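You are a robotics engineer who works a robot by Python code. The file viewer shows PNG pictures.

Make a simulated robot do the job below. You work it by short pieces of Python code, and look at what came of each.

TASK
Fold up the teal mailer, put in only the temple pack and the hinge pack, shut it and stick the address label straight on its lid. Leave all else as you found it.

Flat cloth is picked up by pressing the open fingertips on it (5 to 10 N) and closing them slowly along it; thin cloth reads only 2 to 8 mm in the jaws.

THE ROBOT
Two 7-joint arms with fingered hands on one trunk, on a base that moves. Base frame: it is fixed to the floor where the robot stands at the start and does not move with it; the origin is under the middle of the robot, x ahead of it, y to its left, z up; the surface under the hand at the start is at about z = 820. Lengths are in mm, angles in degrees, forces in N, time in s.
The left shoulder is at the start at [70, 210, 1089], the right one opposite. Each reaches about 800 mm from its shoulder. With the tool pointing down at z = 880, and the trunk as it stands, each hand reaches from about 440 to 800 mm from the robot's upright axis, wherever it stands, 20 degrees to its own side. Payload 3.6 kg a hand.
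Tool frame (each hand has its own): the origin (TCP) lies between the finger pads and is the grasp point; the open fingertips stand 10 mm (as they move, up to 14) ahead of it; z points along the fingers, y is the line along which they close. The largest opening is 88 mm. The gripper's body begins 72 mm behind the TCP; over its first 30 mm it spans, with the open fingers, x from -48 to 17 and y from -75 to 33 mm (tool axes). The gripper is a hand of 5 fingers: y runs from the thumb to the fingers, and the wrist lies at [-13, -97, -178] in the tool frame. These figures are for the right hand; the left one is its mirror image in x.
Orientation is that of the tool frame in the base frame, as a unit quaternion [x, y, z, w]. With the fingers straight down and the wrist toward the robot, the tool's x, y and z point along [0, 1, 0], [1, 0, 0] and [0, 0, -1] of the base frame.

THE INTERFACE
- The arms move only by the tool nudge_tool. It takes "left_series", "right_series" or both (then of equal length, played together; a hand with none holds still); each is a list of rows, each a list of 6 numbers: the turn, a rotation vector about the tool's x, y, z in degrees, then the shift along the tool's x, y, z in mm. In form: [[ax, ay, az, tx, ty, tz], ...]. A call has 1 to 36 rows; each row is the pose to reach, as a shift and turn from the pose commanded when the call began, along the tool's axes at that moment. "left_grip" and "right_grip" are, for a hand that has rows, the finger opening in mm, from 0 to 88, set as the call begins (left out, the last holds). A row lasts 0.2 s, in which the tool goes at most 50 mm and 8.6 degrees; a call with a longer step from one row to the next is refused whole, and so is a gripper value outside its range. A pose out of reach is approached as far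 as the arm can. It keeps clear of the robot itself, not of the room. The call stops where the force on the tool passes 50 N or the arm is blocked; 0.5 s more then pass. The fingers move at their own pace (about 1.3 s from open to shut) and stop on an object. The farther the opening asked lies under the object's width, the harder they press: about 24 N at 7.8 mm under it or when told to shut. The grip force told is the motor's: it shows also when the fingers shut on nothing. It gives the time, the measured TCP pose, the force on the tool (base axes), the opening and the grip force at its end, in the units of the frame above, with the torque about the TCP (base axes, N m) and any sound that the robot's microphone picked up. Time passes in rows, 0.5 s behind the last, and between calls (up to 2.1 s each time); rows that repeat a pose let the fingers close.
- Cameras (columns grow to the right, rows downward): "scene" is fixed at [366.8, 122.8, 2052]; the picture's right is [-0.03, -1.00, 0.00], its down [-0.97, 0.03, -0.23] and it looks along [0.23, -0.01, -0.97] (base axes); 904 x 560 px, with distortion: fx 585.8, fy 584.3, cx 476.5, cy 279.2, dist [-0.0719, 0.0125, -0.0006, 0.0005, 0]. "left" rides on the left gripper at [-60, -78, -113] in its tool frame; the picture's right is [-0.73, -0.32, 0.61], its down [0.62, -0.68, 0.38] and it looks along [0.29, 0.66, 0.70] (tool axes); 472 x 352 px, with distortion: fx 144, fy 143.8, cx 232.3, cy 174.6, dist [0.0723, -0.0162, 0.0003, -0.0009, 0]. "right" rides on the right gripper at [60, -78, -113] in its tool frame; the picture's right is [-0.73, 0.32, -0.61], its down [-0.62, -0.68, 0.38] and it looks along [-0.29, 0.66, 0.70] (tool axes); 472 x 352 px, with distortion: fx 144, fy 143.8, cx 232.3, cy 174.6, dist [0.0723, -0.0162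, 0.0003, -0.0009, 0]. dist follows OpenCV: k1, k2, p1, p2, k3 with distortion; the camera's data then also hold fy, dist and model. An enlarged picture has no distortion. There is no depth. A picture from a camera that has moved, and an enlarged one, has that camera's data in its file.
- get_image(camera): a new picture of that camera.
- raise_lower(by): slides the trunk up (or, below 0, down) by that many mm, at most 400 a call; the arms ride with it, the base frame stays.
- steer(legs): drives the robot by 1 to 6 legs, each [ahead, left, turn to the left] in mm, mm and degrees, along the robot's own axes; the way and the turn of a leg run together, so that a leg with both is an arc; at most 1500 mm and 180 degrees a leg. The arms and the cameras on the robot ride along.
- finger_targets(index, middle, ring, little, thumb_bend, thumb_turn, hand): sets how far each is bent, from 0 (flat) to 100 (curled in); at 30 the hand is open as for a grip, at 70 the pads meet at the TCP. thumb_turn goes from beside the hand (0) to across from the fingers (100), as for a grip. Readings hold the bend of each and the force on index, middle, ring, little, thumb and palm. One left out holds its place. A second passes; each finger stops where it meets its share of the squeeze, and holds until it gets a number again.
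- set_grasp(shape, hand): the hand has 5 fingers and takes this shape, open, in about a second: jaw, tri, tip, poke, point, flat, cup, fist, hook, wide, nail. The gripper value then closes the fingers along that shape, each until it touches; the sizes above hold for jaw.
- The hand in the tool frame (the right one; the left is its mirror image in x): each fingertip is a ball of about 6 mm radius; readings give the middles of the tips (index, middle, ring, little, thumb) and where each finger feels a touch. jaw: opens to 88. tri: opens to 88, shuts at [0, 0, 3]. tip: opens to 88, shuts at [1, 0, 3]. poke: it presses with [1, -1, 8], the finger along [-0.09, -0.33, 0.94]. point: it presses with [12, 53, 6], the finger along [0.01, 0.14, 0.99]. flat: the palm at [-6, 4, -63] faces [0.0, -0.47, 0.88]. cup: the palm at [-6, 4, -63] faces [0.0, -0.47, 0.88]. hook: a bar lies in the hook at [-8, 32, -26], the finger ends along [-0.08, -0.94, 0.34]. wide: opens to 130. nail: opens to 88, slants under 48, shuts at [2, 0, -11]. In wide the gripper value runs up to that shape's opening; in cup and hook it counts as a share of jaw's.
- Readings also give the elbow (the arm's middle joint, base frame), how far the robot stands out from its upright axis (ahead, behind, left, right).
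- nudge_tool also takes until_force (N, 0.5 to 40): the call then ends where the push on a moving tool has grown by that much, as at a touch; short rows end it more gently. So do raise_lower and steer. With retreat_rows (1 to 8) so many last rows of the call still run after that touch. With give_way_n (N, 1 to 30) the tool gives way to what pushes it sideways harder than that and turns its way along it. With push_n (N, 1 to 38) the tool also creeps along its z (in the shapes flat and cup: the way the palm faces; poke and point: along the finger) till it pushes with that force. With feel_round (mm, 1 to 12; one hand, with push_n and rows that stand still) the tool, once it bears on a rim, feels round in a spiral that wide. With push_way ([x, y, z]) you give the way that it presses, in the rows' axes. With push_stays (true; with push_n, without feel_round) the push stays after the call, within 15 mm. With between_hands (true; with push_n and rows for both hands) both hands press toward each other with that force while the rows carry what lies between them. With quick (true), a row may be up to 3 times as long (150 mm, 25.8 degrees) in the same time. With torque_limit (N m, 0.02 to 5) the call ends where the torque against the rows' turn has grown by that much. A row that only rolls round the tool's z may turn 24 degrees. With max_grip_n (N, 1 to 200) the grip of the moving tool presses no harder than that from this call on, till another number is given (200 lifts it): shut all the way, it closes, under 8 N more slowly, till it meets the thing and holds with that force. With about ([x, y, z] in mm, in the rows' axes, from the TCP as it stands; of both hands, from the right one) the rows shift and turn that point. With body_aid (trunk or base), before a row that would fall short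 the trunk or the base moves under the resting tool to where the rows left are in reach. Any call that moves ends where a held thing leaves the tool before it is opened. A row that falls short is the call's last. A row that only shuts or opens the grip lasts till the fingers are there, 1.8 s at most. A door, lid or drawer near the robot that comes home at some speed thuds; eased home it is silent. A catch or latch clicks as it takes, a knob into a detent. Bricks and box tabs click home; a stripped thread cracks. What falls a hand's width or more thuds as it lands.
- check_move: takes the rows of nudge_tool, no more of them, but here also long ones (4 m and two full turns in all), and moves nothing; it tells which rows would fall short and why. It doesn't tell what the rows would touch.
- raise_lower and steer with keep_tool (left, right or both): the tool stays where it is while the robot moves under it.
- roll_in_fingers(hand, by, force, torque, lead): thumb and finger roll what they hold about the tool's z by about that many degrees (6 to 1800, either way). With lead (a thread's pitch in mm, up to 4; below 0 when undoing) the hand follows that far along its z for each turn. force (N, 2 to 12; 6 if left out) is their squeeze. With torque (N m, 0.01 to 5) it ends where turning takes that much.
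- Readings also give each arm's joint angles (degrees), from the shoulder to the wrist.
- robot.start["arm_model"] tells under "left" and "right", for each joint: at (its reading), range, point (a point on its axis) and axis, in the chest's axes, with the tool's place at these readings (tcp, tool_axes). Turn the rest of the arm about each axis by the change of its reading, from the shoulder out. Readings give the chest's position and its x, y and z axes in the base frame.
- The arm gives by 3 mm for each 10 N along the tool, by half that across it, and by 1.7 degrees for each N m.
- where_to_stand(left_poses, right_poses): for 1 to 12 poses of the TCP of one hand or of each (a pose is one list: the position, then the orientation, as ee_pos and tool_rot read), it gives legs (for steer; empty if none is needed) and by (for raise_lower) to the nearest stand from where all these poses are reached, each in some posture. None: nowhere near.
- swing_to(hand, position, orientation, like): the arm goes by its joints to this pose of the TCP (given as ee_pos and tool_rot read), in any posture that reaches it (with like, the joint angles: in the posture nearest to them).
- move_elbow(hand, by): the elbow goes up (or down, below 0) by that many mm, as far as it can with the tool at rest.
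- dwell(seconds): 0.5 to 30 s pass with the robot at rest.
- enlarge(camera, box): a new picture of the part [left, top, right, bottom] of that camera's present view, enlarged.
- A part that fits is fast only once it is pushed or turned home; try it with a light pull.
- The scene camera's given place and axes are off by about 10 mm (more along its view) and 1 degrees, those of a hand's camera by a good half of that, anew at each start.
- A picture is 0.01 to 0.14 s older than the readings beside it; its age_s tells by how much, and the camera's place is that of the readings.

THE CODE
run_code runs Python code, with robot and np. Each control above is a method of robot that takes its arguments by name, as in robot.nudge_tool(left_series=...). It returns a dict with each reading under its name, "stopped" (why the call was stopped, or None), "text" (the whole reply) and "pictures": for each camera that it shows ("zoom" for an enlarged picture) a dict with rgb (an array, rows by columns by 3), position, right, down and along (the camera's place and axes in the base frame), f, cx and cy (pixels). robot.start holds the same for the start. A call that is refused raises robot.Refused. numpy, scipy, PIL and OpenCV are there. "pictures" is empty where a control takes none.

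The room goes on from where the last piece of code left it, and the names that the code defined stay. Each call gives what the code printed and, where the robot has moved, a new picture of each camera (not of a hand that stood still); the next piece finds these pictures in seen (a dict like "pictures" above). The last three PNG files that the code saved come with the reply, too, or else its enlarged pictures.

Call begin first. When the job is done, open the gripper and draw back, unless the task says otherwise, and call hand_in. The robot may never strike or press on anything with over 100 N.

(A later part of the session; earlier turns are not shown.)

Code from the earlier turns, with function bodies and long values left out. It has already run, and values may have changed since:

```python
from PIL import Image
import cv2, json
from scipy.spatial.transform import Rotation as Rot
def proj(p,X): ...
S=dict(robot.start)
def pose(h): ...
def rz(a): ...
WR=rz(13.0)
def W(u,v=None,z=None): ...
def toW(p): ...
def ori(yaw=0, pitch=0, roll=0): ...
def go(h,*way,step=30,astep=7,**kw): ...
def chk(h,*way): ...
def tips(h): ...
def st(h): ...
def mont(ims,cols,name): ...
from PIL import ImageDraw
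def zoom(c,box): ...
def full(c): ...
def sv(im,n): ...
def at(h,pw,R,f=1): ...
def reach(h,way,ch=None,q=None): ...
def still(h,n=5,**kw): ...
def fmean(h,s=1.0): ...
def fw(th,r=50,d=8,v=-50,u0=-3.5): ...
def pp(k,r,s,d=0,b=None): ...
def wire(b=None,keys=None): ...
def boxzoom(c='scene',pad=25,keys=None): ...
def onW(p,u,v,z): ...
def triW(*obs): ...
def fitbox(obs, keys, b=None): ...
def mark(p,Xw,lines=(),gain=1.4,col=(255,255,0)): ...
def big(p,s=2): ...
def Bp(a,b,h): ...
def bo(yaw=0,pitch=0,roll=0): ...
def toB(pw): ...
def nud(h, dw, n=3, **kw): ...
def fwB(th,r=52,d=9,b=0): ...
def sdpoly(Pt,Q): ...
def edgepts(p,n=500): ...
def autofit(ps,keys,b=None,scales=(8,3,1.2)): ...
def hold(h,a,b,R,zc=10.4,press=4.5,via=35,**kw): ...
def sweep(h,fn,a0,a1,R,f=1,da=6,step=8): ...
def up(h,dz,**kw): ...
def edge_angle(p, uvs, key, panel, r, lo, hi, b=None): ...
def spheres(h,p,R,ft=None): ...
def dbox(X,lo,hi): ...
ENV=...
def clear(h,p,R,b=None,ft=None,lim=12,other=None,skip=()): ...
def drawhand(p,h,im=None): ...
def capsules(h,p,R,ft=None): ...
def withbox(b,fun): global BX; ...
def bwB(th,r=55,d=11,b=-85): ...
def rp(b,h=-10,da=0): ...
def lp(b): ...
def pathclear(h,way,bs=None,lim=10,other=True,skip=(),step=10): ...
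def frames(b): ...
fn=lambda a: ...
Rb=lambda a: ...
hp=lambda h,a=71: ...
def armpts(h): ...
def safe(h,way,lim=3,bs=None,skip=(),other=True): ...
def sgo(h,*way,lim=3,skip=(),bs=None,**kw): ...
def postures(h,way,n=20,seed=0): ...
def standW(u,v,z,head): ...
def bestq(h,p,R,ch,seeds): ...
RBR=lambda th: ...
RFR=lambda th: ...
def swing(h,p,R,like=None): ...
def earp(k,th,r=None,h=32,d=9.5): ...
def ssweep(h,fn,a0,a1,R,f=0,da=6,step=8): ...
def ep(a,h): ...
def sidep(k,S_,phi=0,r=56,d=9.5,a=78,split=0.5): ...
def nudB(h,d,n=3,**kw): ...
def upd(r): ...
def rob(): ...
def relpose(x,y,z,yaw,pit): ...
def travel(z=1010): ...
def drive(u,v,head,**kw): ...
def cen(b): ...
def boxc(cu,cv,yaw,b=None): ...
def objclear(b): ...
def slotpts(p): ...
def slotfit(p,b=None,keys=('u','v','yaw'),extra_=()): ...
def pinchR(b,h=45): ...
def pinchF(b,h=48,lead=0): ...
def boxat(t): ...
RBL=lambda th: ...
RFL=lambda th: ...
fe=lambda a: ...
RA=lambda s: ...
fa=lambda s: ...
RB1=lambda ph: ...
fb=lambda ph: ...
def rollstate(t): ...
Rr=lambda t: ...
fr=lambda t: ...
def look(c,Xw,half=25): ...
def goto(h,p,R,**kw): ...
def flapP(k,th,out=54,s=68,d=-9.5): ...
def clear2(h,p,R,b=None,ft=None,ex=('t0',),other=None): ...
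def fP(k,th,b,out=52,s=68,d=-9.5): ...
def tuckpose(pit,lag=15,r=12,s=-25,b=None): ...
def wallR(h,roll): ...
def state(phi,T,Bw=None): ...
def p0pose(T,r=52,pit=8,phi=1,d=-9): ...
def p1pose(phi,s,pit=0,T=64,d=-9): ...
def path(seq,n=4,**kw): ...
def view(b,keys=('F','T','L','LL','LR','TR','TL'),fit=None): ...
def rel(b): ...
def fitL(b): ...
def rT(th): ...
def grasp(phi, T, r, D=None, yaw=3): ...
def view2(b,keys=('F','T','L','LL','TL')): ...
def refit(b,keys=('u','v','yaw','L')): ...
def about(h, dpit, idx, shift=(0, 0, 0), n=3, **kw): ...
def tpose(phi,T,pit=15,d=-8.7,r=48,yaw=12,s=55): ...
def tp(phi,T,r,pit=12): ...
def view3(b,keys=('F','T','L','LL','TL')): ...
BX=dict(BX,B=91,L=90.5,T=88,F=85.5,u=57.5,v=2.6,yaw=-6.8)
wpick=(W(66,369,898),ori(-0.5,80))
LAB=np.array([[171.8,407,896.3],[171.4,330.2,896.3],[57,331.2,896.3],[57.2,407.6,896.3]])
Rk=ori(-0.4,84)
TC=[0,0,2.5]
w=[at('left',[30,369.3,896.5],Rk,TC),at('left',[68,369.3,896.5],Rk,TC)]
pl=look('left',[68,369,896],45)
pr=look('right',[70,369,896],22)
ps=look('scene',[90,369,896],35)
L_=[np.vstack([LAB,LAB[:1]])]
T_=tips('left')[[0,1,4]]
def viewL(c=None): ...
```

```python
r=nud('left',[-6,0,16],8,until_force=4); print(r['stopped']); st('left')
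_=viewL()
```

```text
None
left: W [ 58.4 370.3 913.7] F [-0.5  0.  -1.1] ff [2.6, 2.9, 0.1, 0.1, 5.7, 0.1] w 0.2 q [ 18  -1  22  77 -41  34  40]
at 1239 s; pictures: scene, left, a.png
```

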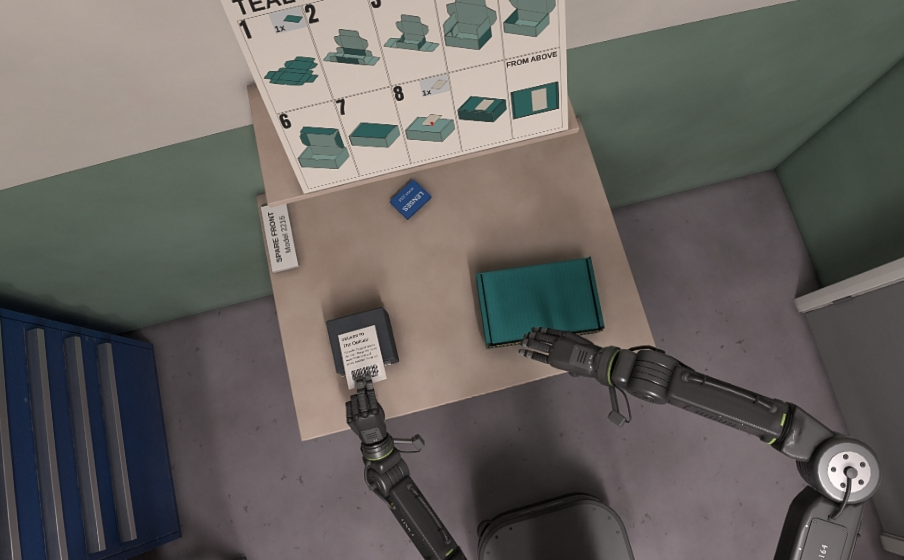

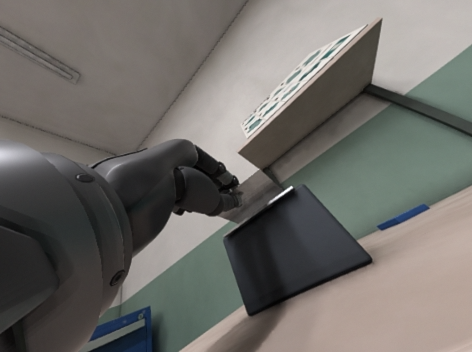

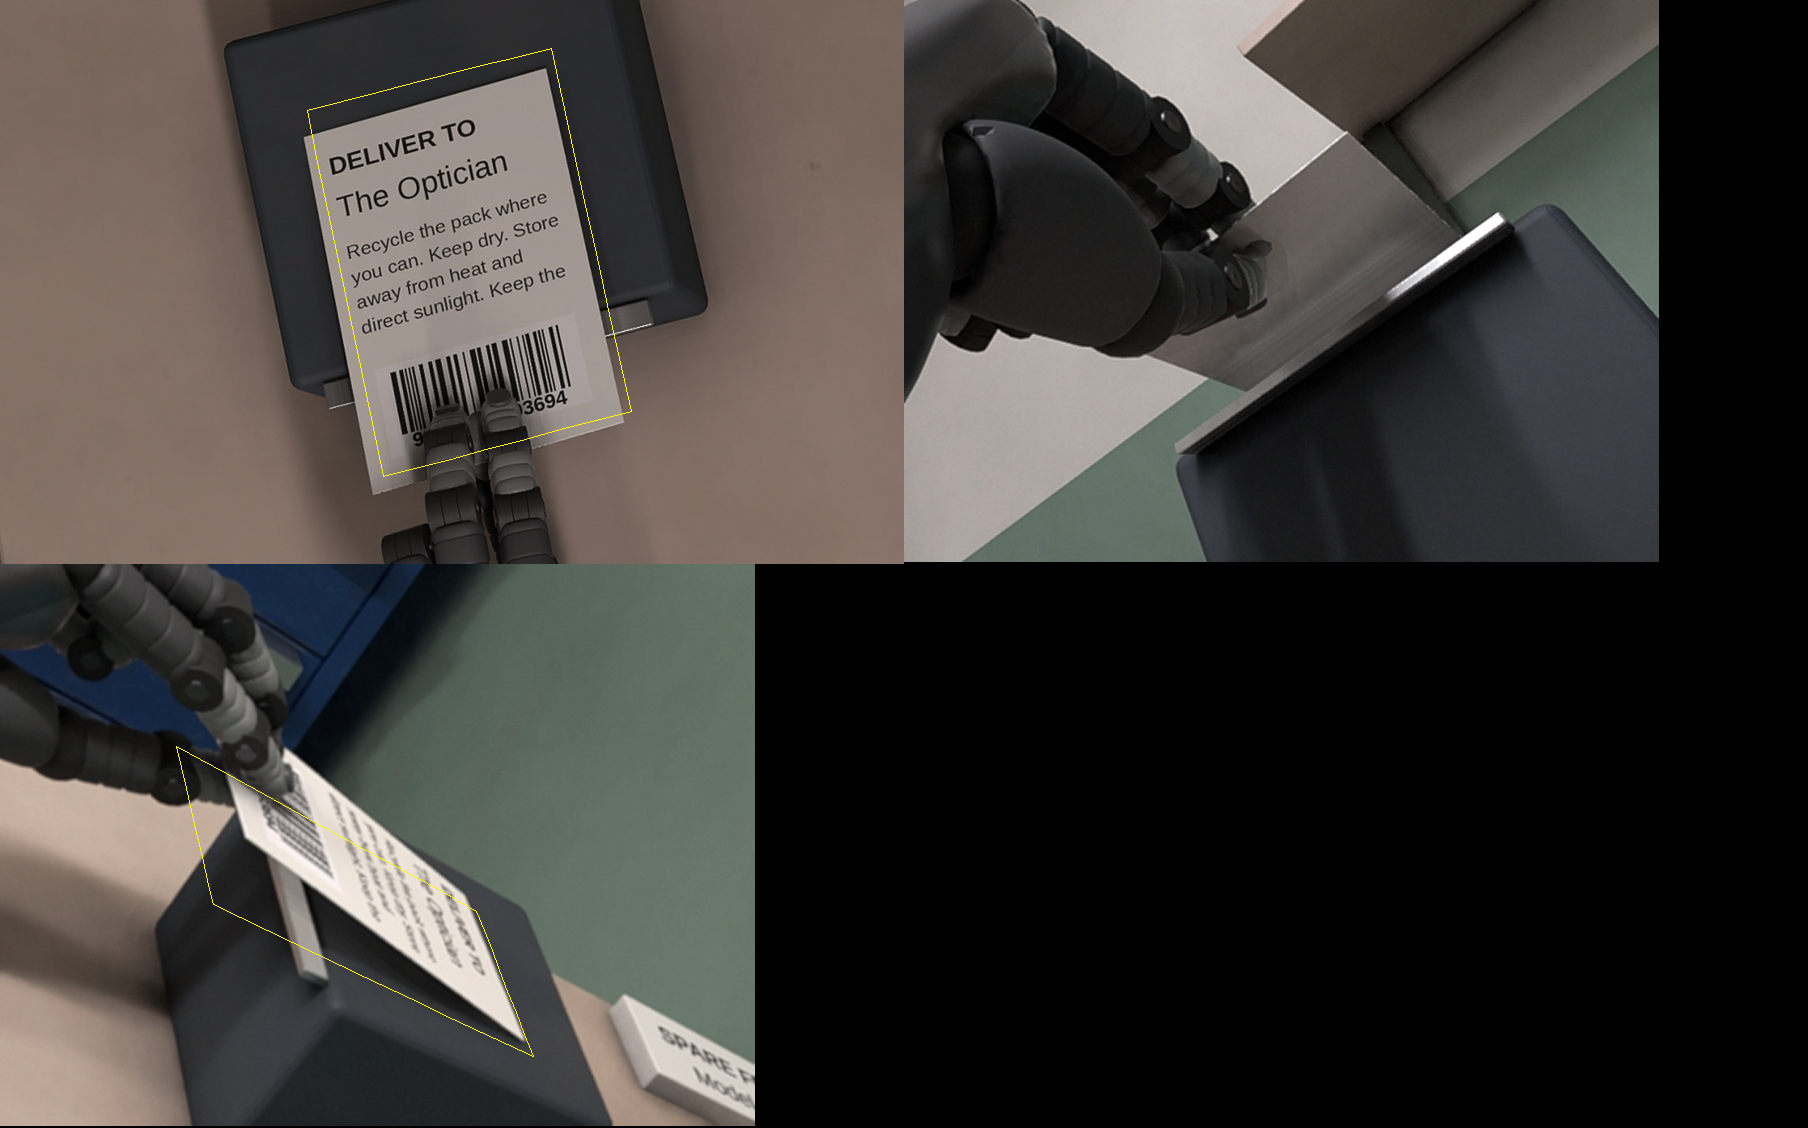

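```python
st('left'); st('right')
```

```text
left: W [ 58.4 370.3 913.7] F [-0.5  0.  -1.1] ff [2.6, 2.9, 0.1, 0.1, 5.7, 0.1] w 0.2 q [ 18  -1  22  77 -41  34  40]
right: W [   0.7   31.2 1011.7] F [-0.4 -0.7  0.1] ff [0.1, 0.1, 0.0, 0.0, 0.0, 0.0] w 82.2 q [ 104   39 -107   94  104  -25   -4]
at 1239 s; pictures: none, as the robot has not moved
```

```python
ps,pl,pr=viewL()
p=full('scene'); sv(np.array(big(p,1.5)['rgb']),'b.png')
pb=boxzoom(); sv(mark(pb,[],wire(),gain=1.2),'c.png')
print(tips('left')); print(pose('left'))
```

```text
[[ 63.1 363.  919. ]
 [ 62.4 378.4 918. ]
 [  2.5 392.5 915.4]
 [ -0.9 401.2 916.3]
 [ 60.3 370.1 909.1]]
(array([438.6, 332.3, 913.7]), array([[-0.2,  0.1,  1. ],
       [ 1. ,  0. ,  0.2],
       [ 0. ,  1. , -0.1]]))
at 1239 s; pictures: a.png, b.png, c.png
```

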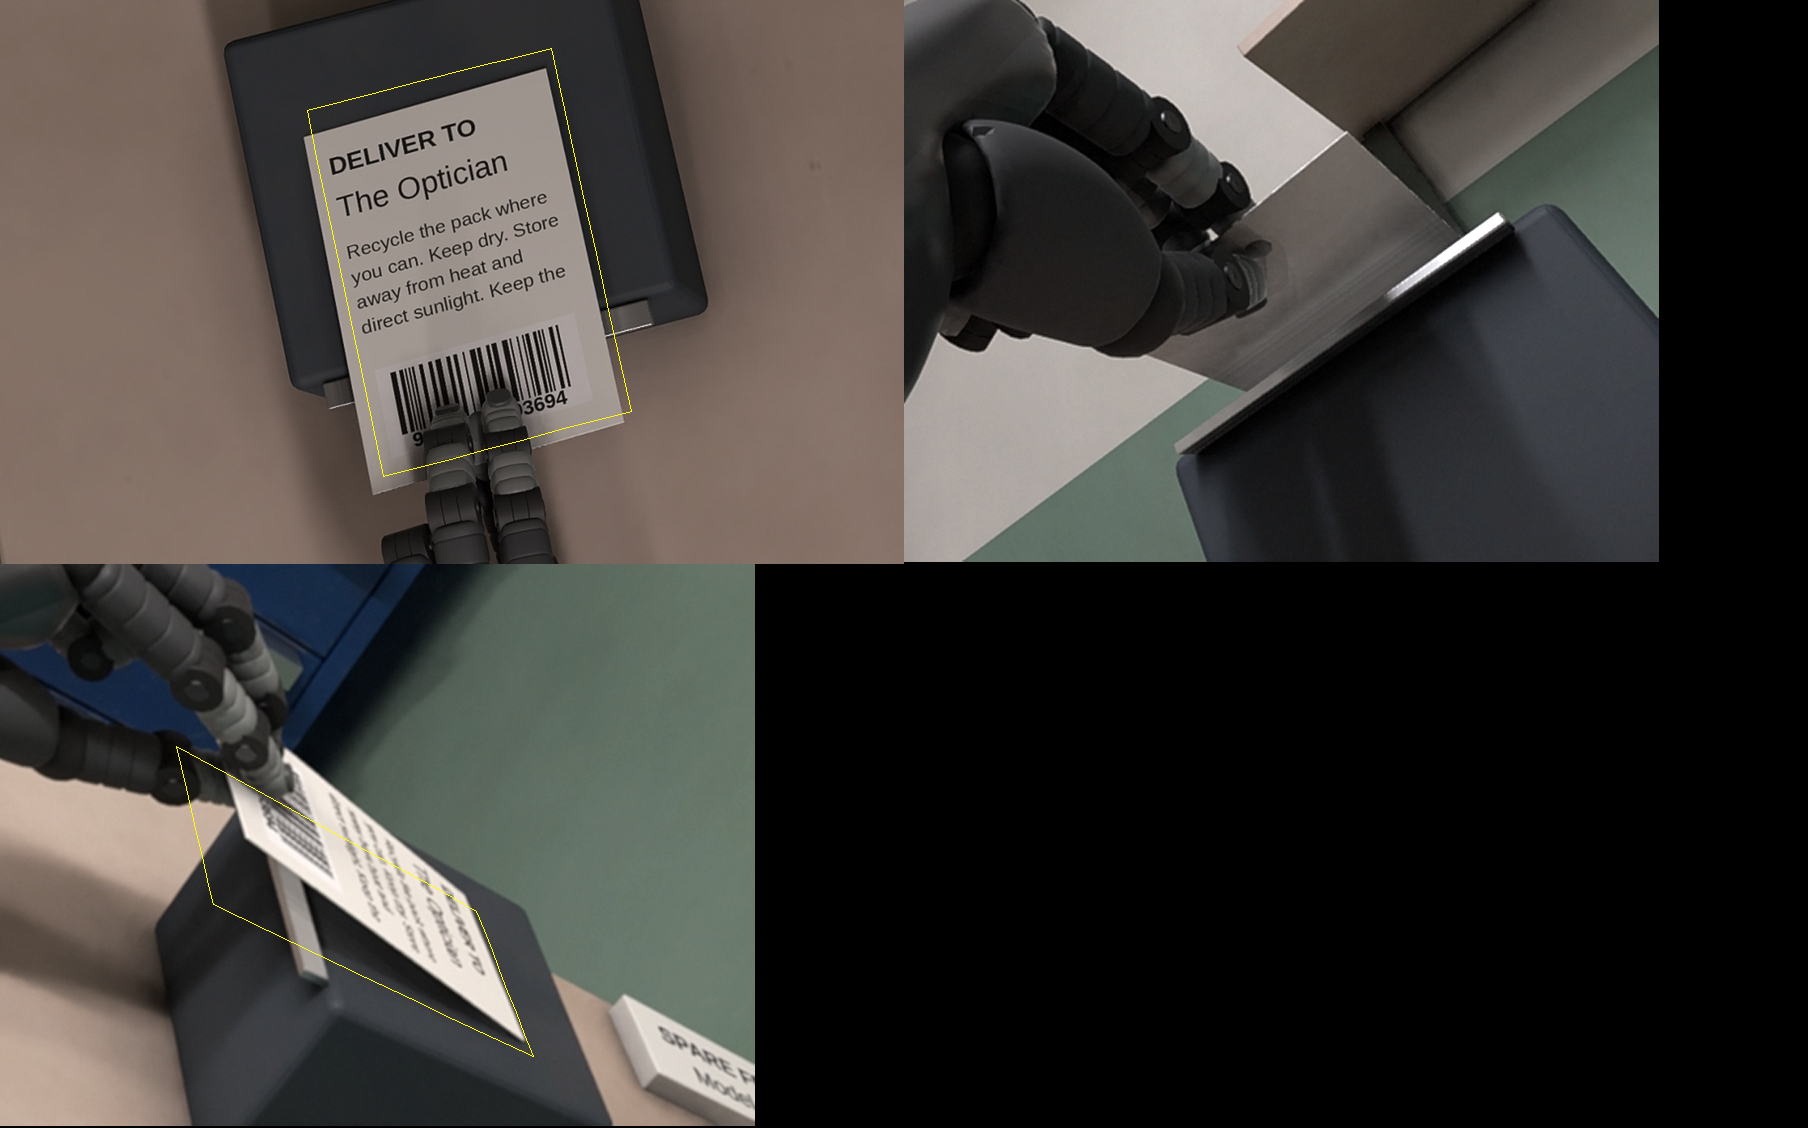

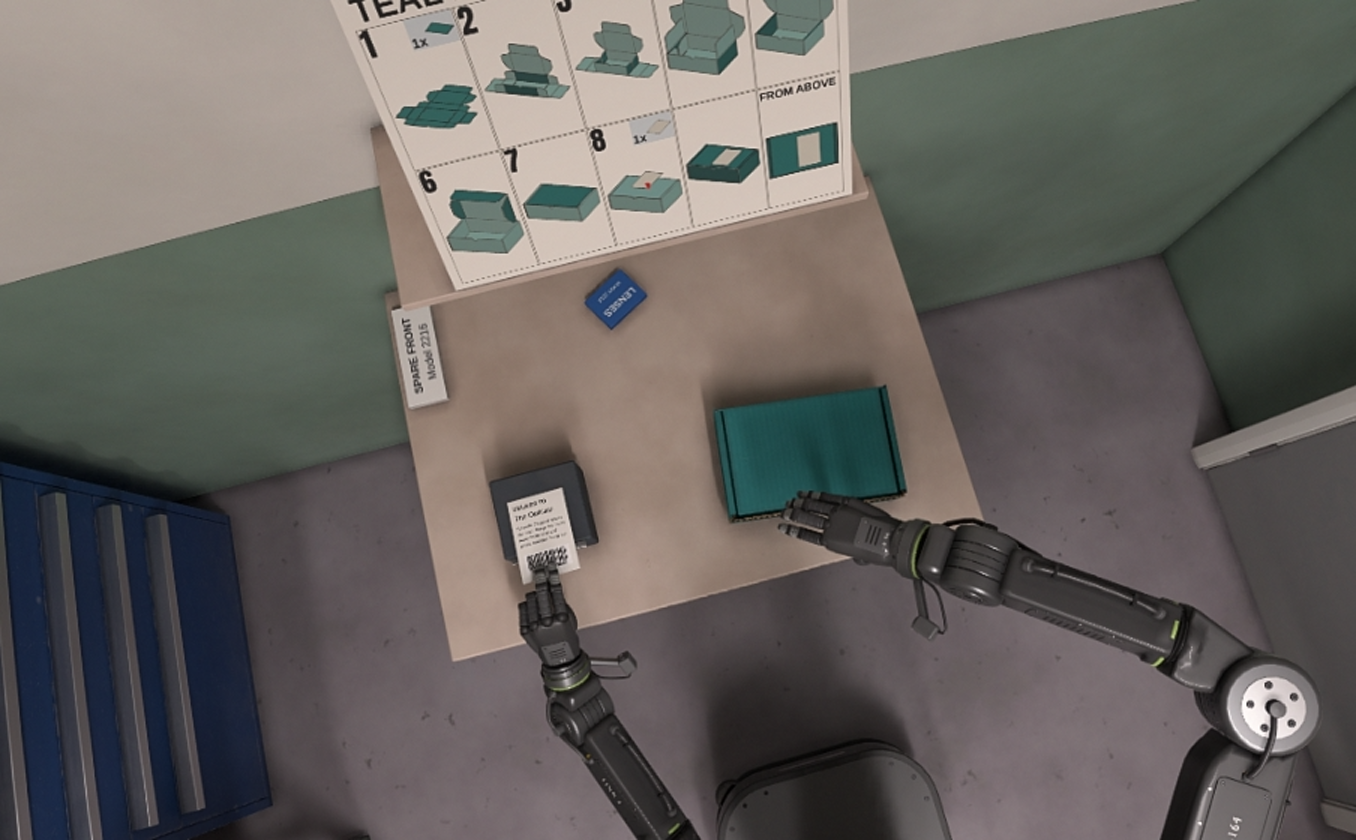

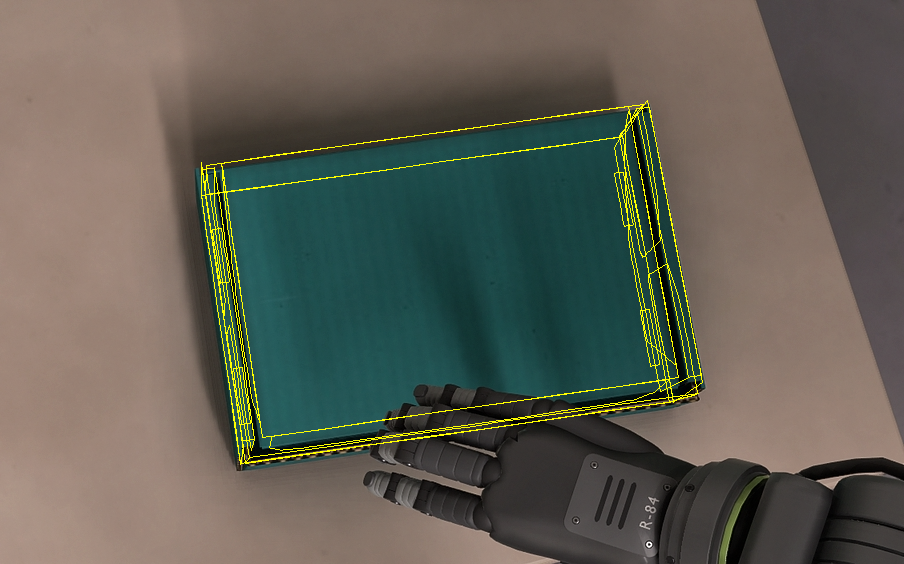

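```python
r=nud('left',[-4,0,30],n=6); print(r['stopped']); st('left')
ps,pl,pr=viewL()
z=zoom('scene',[385,35,585,165]); sv(z['rgb'],'b.png')
```

```text
None
left: W [ 54.8 368.8 943.3] F [ 0.5 -0.5 -0.3] ff [2.7, 3.0, 0.1, 0.0, 5.5, 0.0] w 0.2 q [ 17   1  18  84 -42  28  44]
at 1241 s; pictures: scene, left, a.png, b.png
```

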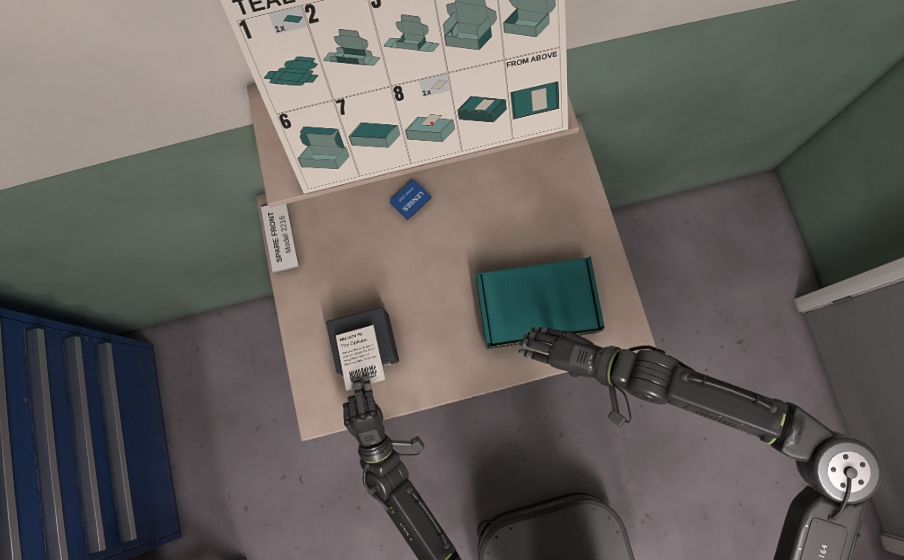

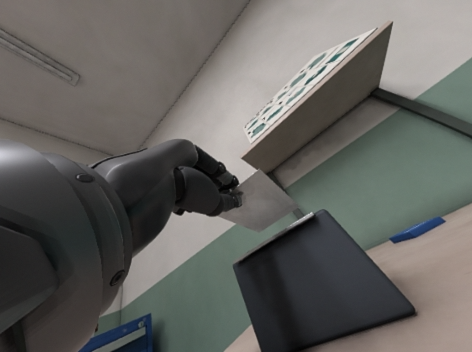

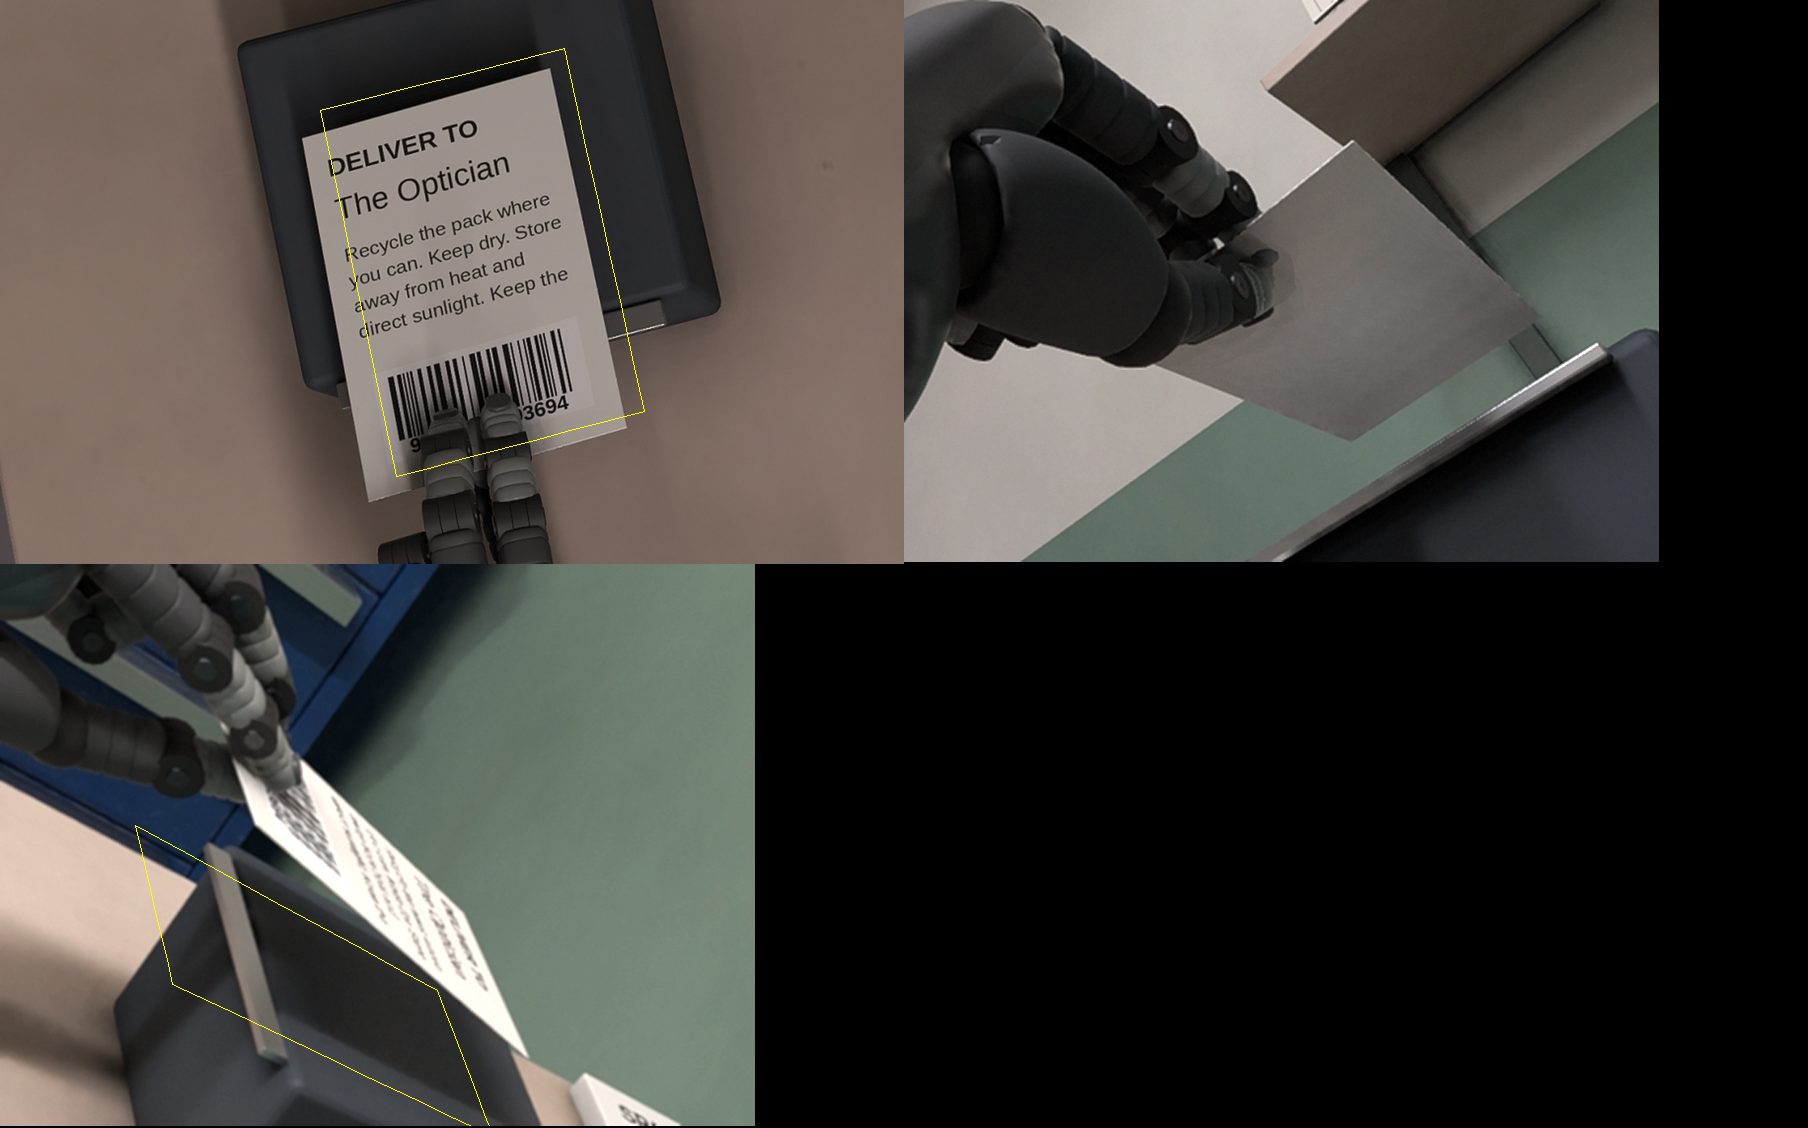

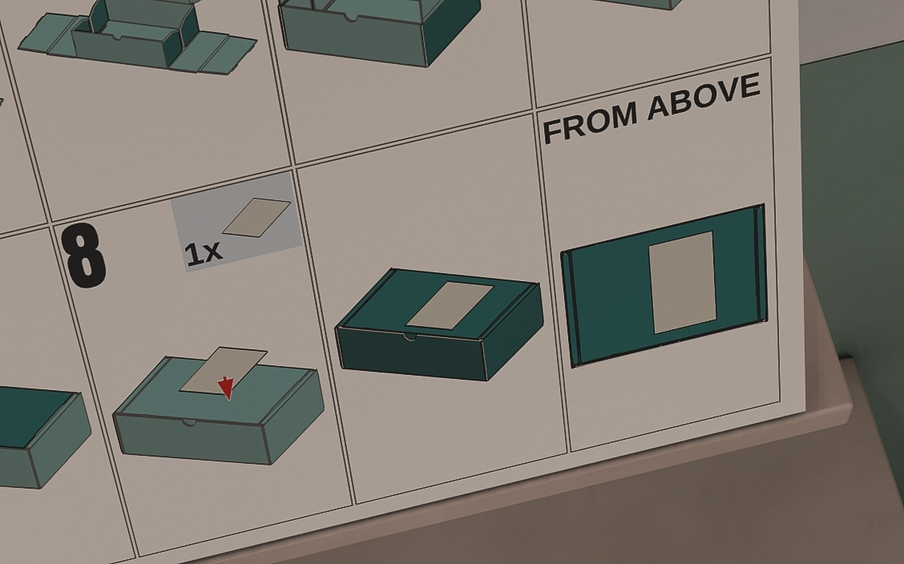

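```python
from scipy.optimize import least_squares
LW,LL=76.5,114.6
LC=np.array([[LL/2,LW/2,0],[LL/2,-LW/2,0],[-LL/2,-LW/2,0],[-LL/2,LW/2,0]]) # FL,FR,NR,NL
def labpts(x): return x[:3]+LC@Rot.from_euler('ZYX',x[3:6],degrees=True).as_matrix().T
def fitlab(obs,x0):
    def res(x):
        P=W(labpts(x));o=[]
        for p,i,u,v,w in obs:
            d=np.linalg.norm(P[i]-p['position'])
            o+=list(w*(proj(p,P[i])[0]-[u,v])*d/p['f'])
        return o
    s=least_squares(res,x0); return s.x,np.array(res(s.x))
oS=[(ps,0,302,138,1),(ps,1,550,69,1),(ps,2,627,428,1),(ps,3,369,501,1)]
oR=[(pr,2,254,260,1),(pr,1,528,493,1),(pr,0,464,348,1)]
oL=[(pl,2,449,141,1),(pl,1,634,316,1),(pl,0,448,441,1)]
for n,o in [('S',oS),('SR',oS+oR),('SL',oS+oL),('all',oS+oR+oL),('L',oL)]:
    x,e=fitlab(o,np.array([100,370,935,0,10,0.]));print(n,x,e.round(1));print(labpts(x))
```

```text
S [104.2 369.7 934.5   0.9  11.3   0. ] [ 0. -0. -0.  0.  0. -0. -0.  0.]
[[159.8 408.8 923.3]
 [161.  332.3 923.3]
 [ 48.6 330.6 945.7]
 [ 47.5 407.1 945.7]]
SR [104.3 369.1 937.2   0.8  11.   -0.3] [ 0.1 -0.7  0.1 -0.7  0.2 -0.3  0.1 -0.2 -0.5 -0.5 -0.3 -0.  -0.7 -0.5]
[[159.9 408.1 926. ]
 [161.  331.6 926.4]
 [ 48.6 330.1 948.3]
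 [ 47.5 406.5 948. ]]
SL [104.2 369.2 935.7   0.7  11.3  -0.9] [ 0.6 -0.2  0.3 -0.4  0.1 -0.2  0.3 -0.  -0.6  0.4  0.2 -0.  -1.   0.3]
[[159.8 408.1 923.9]
 [161.  331.7 925. ]
 [ 48.6 330.3 947.6]
 [ 47.4 406.7 946.4]]
all [104.5 369.2 936.4   0.8  11.2  -0.7] [ 0.2 -0.7  0.1 -0.8  0.  -0.6  0.1 -0.4 -0.4 -0.  -0.5  0.5 -1.4  0.6 -0.6  0.2 -0.2 -0.5 -1.3 -0.7]
[[160.1 408.2 924.8]
 [161.3 331.7 925.7]
 [ 48.9 330.2 947.9]
 [ 47.7 406.7 947. ]]
L [108.2 369.5 937.4   1.   12.2  -1.3] [-0. -0.  0.  0. -0.  0.]
[[163.4 408.7 924.4]
 [165.  332.2 926.1]
 [ 53.  330.3 950.3]
 [ 51.4 406.8 948.6]]
at 1241 s; pictures: none, as the robot has not moved
```

```python
print(ENV)
print({k:S[k] for k in S if 'elbow' in k or 'stands' in k or 'reach' in k})
print(toW(S['right_elbow']) if 'right_elbow' in S else list(S))
```

```text
{'table': ((-20, -229, 800), (535, 520, 820)), 'disp': ((86, 303, 820), (207, 432, 895)), 'label': ((55, 320, 885), (180, 405, 912)), 'shelf': ((330, -215, 1195), (540, 520, 1500)), 'wall': ((537, -1000, 0), (600, 1000, 2000))}
{'left_elbow': [-2.5, 146.8, 842.2], 'right_elbow': [263.8, -409.2, 1181.5], 'stands out': [666.0, 267.0, 369.0, 454.0], 'right hand out of reach, approached as far as the arm can': 'row 1 (row 1: joint 5, 6, 7 at its end (1 is at the shoulder); short by 5.0 mm and 2.0 degrees)', 'left hand out of reach, approached as far as the arm can': 'row 1'}
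[-278.7 -312.9 1181.5]
at 1241 s; pictures: none, as the robot has not moved
```

```python
xl=np.array([104.4,369.2,936.3,0.8,11.2,-0.5])
Rl=WR@Rot.from_euler('ZYX',xl[3:],degrees=True).as_matrix(); p0,R0=pose('left')
LT=(R0.T@(W(xl[:3])-p0), R0.T@Rl); print(LT)
def labnow(P=None):
    p,R=P or pose('left'); return np.array([toW(p+R@(LT[0]+LT[1]@c)) for c in LC])
def placepose(tilt,hgap,a=132.4,b=-20,dyaw=0,hl=74.5):
    # far-edge middle at (a,b,hl+hgap), label nose-down by tilt
    Rw=WR@rz(BX['yaw']+dyaw)@Rot.from_euler('y',tilt,degrees=True).as_matrix()
    R=Rw@LT[1].T; c=W(Bp(a,b,hl+hgap))-Rw@[LL/2,0,0]
    return (c-R@LT[0],R)
for t in (12,15,18):
    P=placepose(t,0); print(t,toW(P[0]),toB(toW(P[0])) if False else '',clear('left',*P,lim=25),reach('left',[placepose(t,60),P]))
print(chk('left',placepose(12,70),placepose(17,0)))
print(BX)
```

```text
(array([ 0.4, -2.1, 50.1]), array([[ 0. ,  1. ,  0. ],
       [-0.1, -0. ,  1. ],
       [ 1. , -0. ,  0.1]]))
12 [ 81.8 -20.1 916.1]  [(0, 'F', 'thb'), (5, 'L', 'tht'), (7, 'T', 'tht'), (23, 'table', 'cuff')] ok j2:2, ok j2:10
15 [ 83.  -20.2 921.6]  [(6, 'F', 'thb'), (12, 'L', 'tht'), (13, 'T', 'thb')] X4/0 j2:0, ok j2:10
18 [ 84.4 -20.4 927. ]  [(13, 'F', 'thb'), (18, 'L', 'tht'), (19, 'T', 'thb')] X34/3 j2:0, ok j2:10
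every row is in reach
{'u': 57.5, 'v': 2.6, 'yaw': -6.8, 'z': 821.5, 'F': 85.5, 'B': 91, 'L': 90.5, 'T': 88, 'FL': 90, 'FR': 90, 'BL': 90, 'BR': 90, 'LL': 90, 'LR': 89, 'SL': 90, 'SR': 90, 'TL': 90, 'TR': 90, 'IL': 90, 'IR': 90, 'pit': 0, 'rol': 0}
at 1241 s; pictures: scene
```

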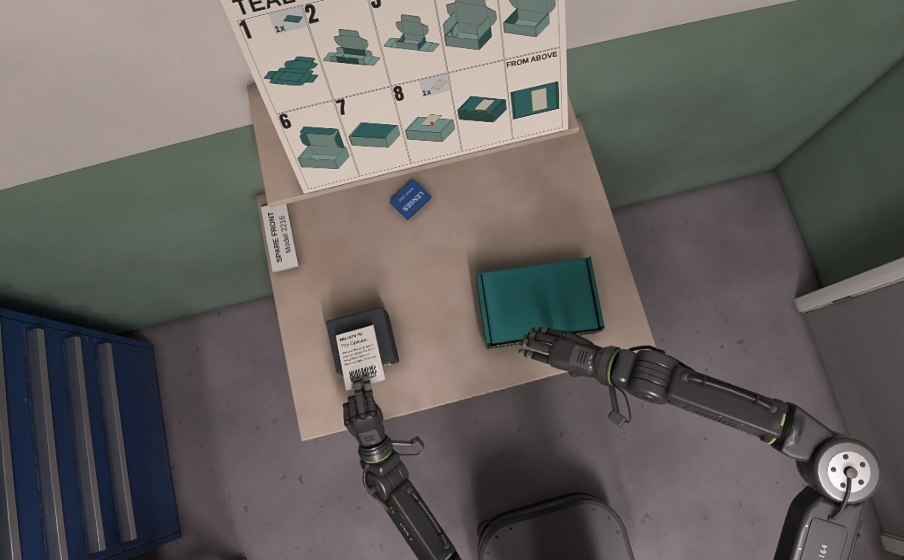

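```python
p=full('scene')
for uv in [(775,170),(797,300),(904,400),(860,550)]: print(uv,onW(p,*uv,0))
print(rob(),toW(S['chest position']))
```

```text
(775, 170) [  530.3 -1172.3     0. ]
(797, 300) [   28.3 -1059.5     0. ]
(904, 400) [ -420.3 -1310.9     0. ]
(860, 550) [-847.  -959.6    0. ]
(array([-598.4,   69.3,    0. ]), 0.3000000000000007) [-593.5   66.  1127.9]
at 1241 s; pictures: none, as the robot has not moved
```

```python
PT=[11,50,1]
for (u,v,hd) in [(-598,69,0),(-598,-50,0),(-598,-120,0),(-560,-120,0),(-598,-180,0),(-560,-180,0)]:
    ch=standW(u+5,v-3,1128,hd)
    wl=[placepose(12,70),placepose(16,25),placepose(16,0)]
    wl.append((wl[-1][0]+WR@np.array([-90,10,10]),wl[-1][1]))
    print((u,v),'L',reach('left',wl,ch))
    for yaw,pit in [(45,20),(60,25),(60,40),(45,40)]:
        wr=[at('right',Bp(125,-20,130),bo(yaw,pit),PT),at('right',Bp(125,-20,80),bo(yaw,pit),PT),at('right',Bp(25,10,80),bo(yaw,pit),PT)]
        print('    R',yaw,pit,reach('right',wr,ch))
```

```text
(-598, 69) L ok j2:1, ok j2:11, ok j2:15, ok j2:23
    R 45 20 ok j6:44, ok j4:43, ok j6:47
    R 60 25 X9/0 j4:5, X19/0 j4:5, X1167/163 j1:0
    R 60 40 X11/0 j4:17, X27/0 j4:17, ok j6:37
    R 45 40 ok j2:48, ok j2:40, ok j2:55
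(-598, -50) L ok j2:6, ok j2:11, ok j2:16, ok j2:18
    R 45 20 ok j2:36, ok j2:33, ok j6:44
    R 60 25 X7/0 j4:6, X20/0 j4:6, X1217/158 j1:0
    R 60 40 X3/0 j4:13, X25/0 j4:17, ok j2:35
    R 45 40 ok j2:41, ok j2:37, ok j2:42
(-598, -120) L ok j2:13, ok j2:16, ok j2:18, ok j2:22
    R 45 20 ok j2:24, ok j2:20, ok j2:34
    R 60 25 X27/0 j2:22, X41/1 j2:20, ok j2:34
    R 60 40 X21/0 j4:1, X41/1 j4:1, X1074/157 j1:0
    R 45 40 ok j2:30, ok j2:25, ok j2:30
(-560, -120) L ok j2:13, ok j2:16, ok j2:18, ok j2:21
    R 45 20 ok j2:34, ok j2:32, ok j6:38
    R 60 25 ok j2:30, ok j2:26, ok j2:39
    R 60 40 ok j2:29, ok j2:22, ok j2:36
    R 45 40 ok j2:37, ok j2:35, ok j2:35
(-598, -180) L ok j2:20, ok j2:22, ok j2:23, ok j2:27
    R 45 20 X13/0 j2:5, X22/0 j2:6, X1095/174 j1:0
    R 60 25 X52/1 j2:16, X68/2 j2:15, ok j2:24
    R 60 40 X48/1 j4:0, X69/2 j4:0, X1110/146 j1:0
    R 45 40 ok j2:17, X13/0 j4:5, X1170/143 j1:0
(-560, -180) L ok j2:21, ok j2:23, ok j2:23, ok j2:27
    R 45 20 ok j2:23, ok j2:21, ok j2:28
    R 60 25 ok j2:18, ok j4:9, ok j2:29
    R 60 40 ok j2:19, ok j2:9, ok j2:26
    R 45 40 ok j2:27, ok j2:24, ok j2:26
at 1241 s; pictures: none, as the robot has not moved
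```

```python
r=nud('left',[0,0,35],n=5); print(r['stopped']); st('left')
upd(robot.set_grasp(shape='point',hand='right')); upd(robot.dwell(seconds=1)); print(S['right_fingertips']); print(tips('right'))
drive(-570,-120,0.3)
st('left'); st('right')
pb=boxzoom(); sv(mark(pb,[],wire(),gain=1.2),'c.png')
```

```text
None
left: W [ 54.6 369.  977.6] F [-0.4  1.4 -0.4] ff [2.8, 3.0, 0.0, 0.0, 5.7, 0.0] w 0.2 q [ 17   4  15  90 -42  20  48]
[[10.7, 50.1, 1.2], [-7.7, -5.9, -47.5], [-21.3, -7.8, -51.4], [-30.8, -8.1, -56.9], [15.1, 27.2, -21.7]]
[[  19.5   76.3 1027.7]
 [  -5.7    9.2 1054.3]
 [   3.6   -1.2 1057.4]
 [  10.1   -8.5 1062.5]
 [  -1.1   54.9 1041.4]]
(array([-570.6, -123. ,    0. ]), -0.3000000000000007) [-567.3 -124.  1128.3]
left: W [ 82.3 174.5 978.8] F [ 0.1 -0.2  0.4] ff [2.7, 3.0, 0.1, 0.0, 5.7, 0.1] w 0.2 q [ 17   4  15  90 -42  20  48]
right: W [  27.9 -162.  1011.5] F [0.2 0.6 0.7] ff [0.0, 0.0, 0.1, 0.1, 0.0, 0.0] w 0.1 q [ 104   39 -107   94  104  -25   -4]
at 1247 s; pictures: scene, right, left, c.png
```

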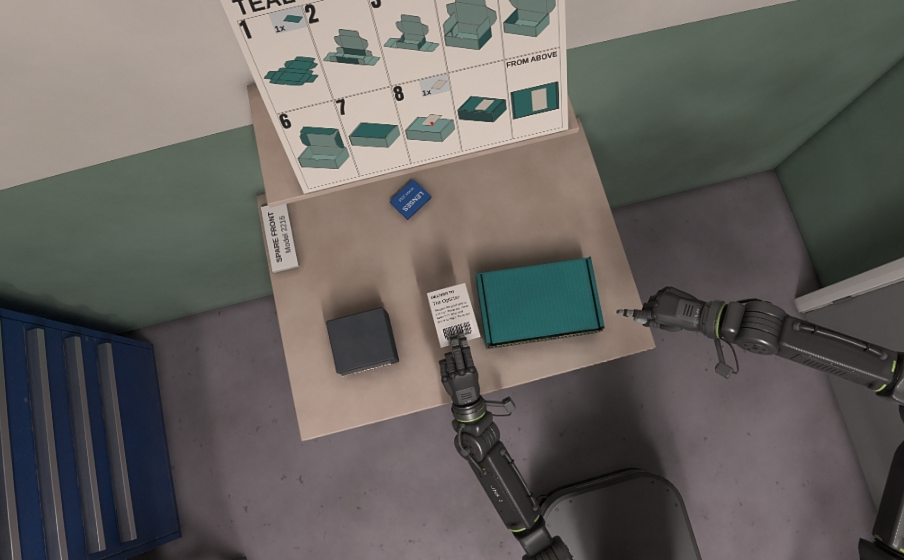

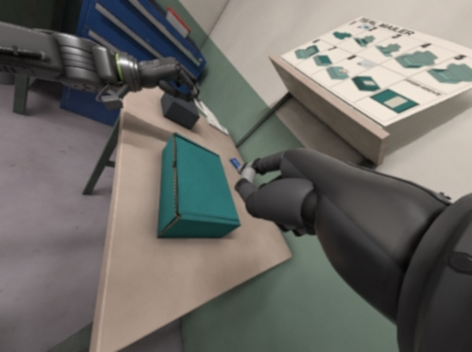

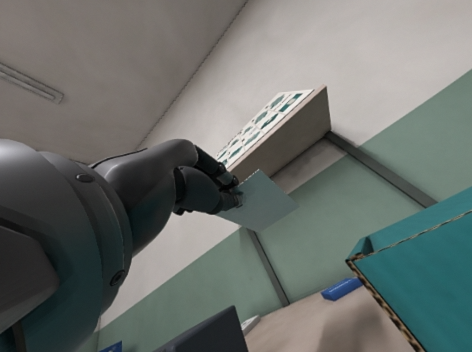

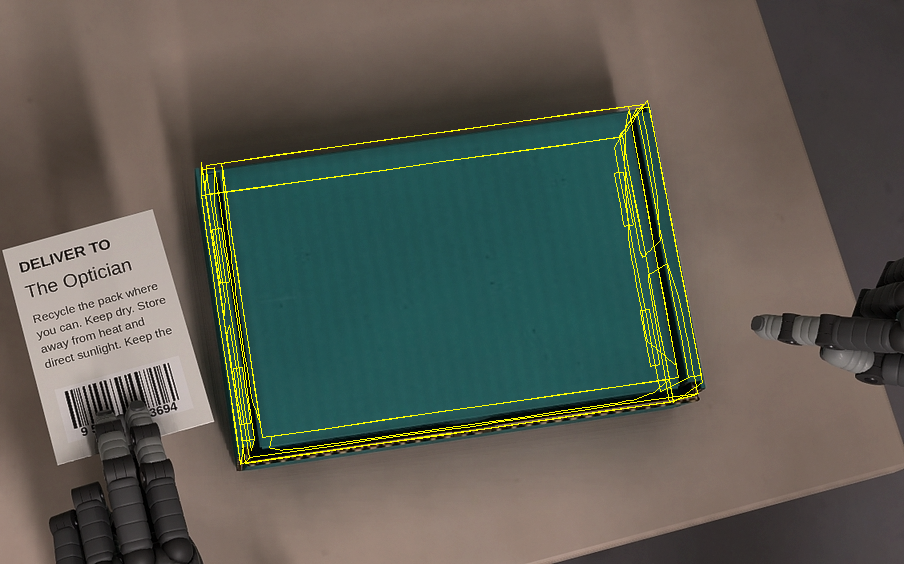

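```python
def orthoB(p,h,a0=-25,a1=175,b0=-135,b1=135,s=4.0,gain=1.8,lines=()):
    As=np.arange(a1,a0,-1/s);Bs=np.arange(b1,b0,-1/s);A,B=np.meshgrid(As,Bs,indexing='ij')
    X=np.stack([A.ravel(),B.ravel(),np.zeros(A.size)],1)@rz(BX['yaw']).T+[BX['u'],BX['v'],822+h]
    uv=proj(p,W(X)).astype(np.float32)
    im=cv2.remap(p['rgb'],uv[:,0].reshape(A.shape),uv[:,1].reshape(A.shape),cv2.INTER_CUBIC)
    raw=im.copy()
    I=Image.fromarray(np.clip(im*gain,0,255).astype(np.uint8));d=ImageDraw.Draw(I)
    for a in range(-20,a1,20):
        d.text((2,(a1-a)*s-5),str(a),fill=(255,255,0))
        for b in range(-120,121,20):
            x,y=(b1-b)*s,(a1-a)*s; d.line([x-2,y,x+2,y],fill=(255,255,0)); d.line([x,y-2,x,y+2],fill=(255,255,0))
    for b in range(-120,121,20): d.text(((b1-b)*s-8,2),str(b),fill=(255,255,0))
    for L in lines: d.line([((b1-q[1])*s,(a1-q[0])*s) for q in L],fill=(255,0,0))
    return np.array(I),raw,As,Bs
pb=boxzoom(pad=8)
im,raw,As,Bs=orthoB(pb,74); sv(im,'a.png')
g=raw.astype(float); teal=g[...,1]-g[...,0]
# back edge, and dark side gaps
def subp(y,x,lev):
    i=np.where((y[:-1]-lev)*(y[1:]-lev)<=0)[0][0]; return x[i]+(lev-y[i])/(y[i+1]-y[i])*(x[i+1]-x[i])
E=[]
for b in range(-90,91,15):
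    j=np.argmin(abs(Bs-b)); y=teal[:160,j-4:j+5].mean(1); E.append((b,subp(y,As,(y[:10].mean()+y[-10:].mean())/2)))
E=np.array(E); c=np.polyfit(E[:,0],E[:,1],1); print('back',c,-np.degrees(c[0]))
for nm,lo,hi in [('L',100,116),('R',-116,-100)]:
    E=[]
    for a in range(20,140,10):
        i=np.argmin(abs(As-a)); m=(Bs>lo)&(Bs<hi); y=g[i-4:i+5,:,1].mean(0)[m]; w=np.maximum(0,(y.min()+0.5*(np.median(y)-y.min()))-y); E.append((a,(w*Bs[m]).sum()/w.sum()))
    E=np.array(E); c=np.polyfit(E[:,0],E[:,1],1); print(nm,c,np.degrees(c[0]),np.polyval(c,75))
```

```text
back [ -0.  146.5] 0.1485735846339349
L [  0.  111.9] 0.09907253311053899 112.03265712660553
R [  -0.  -108.6] -0.1576341786227246 -108.8395059862399
at 1247 s; pictures: a.png
```

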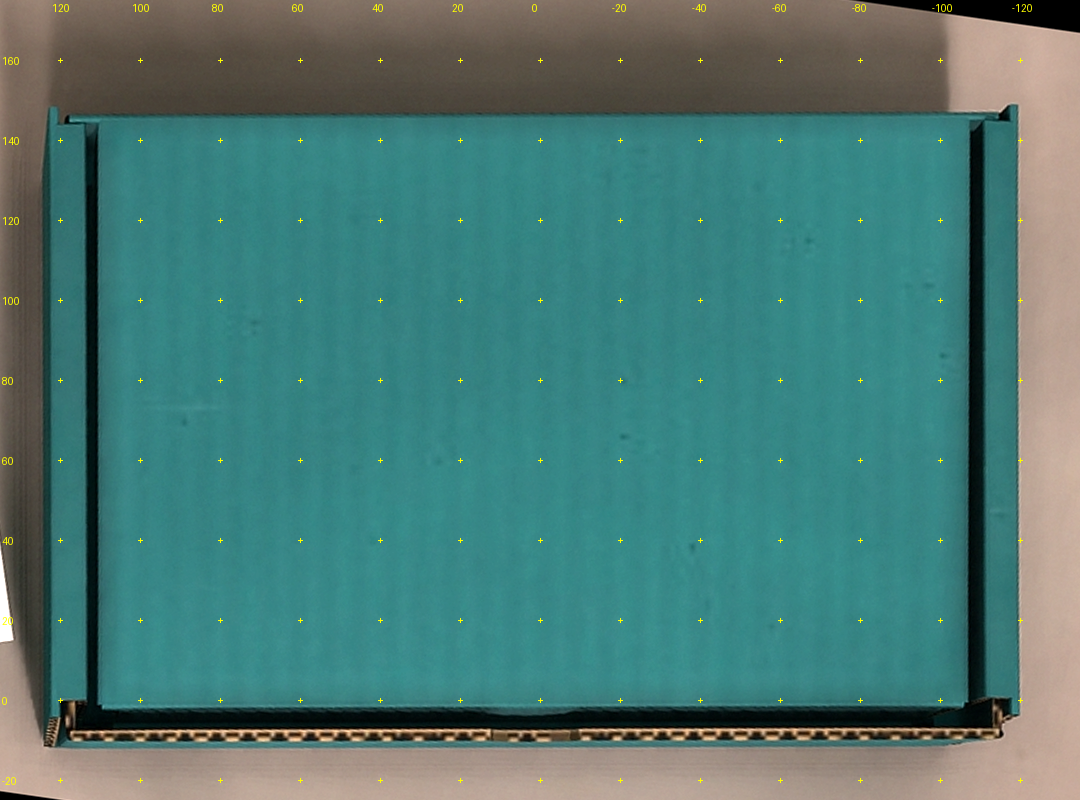

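```python
n0=Bp(-2.8,1.6,0); BX['u'],BX['v']=float(n0[0]),float(n0[1]); print(BX['u'],BX['v'])
r=sgo('left',placepose(12,60),placepose(15,30),step=22,astep=4,lim=8); print(r['stopped']); st('left')
print(np.array([toB(x) for x in labnow()]))
pb=boxzoom(pad=8); LN=labnow(); L_=[np.vstack([LN,LN[:1]])]
sv(mark(pb,[],L_,gain=1.1),'a.png')
```

```text
54.9091429265921 4.520275924228662
None
left: W [ 80.9 -17.3 952.1] F [-0.1  0.2  0.3] ff [2.7, 3.0, 0.1, 0.1, 5.7, 0.0] w 0.2 q [ 14  -6  -4  90 -19  14  14]
[[132.8  19.2 105.2]
 [132.8 -57.3 105.4]
 [ 22.1 -57.2 134.8]
 [ 22.1  19.3 134.5]]
at 1249 s; pictures: scene, left, a.png
```

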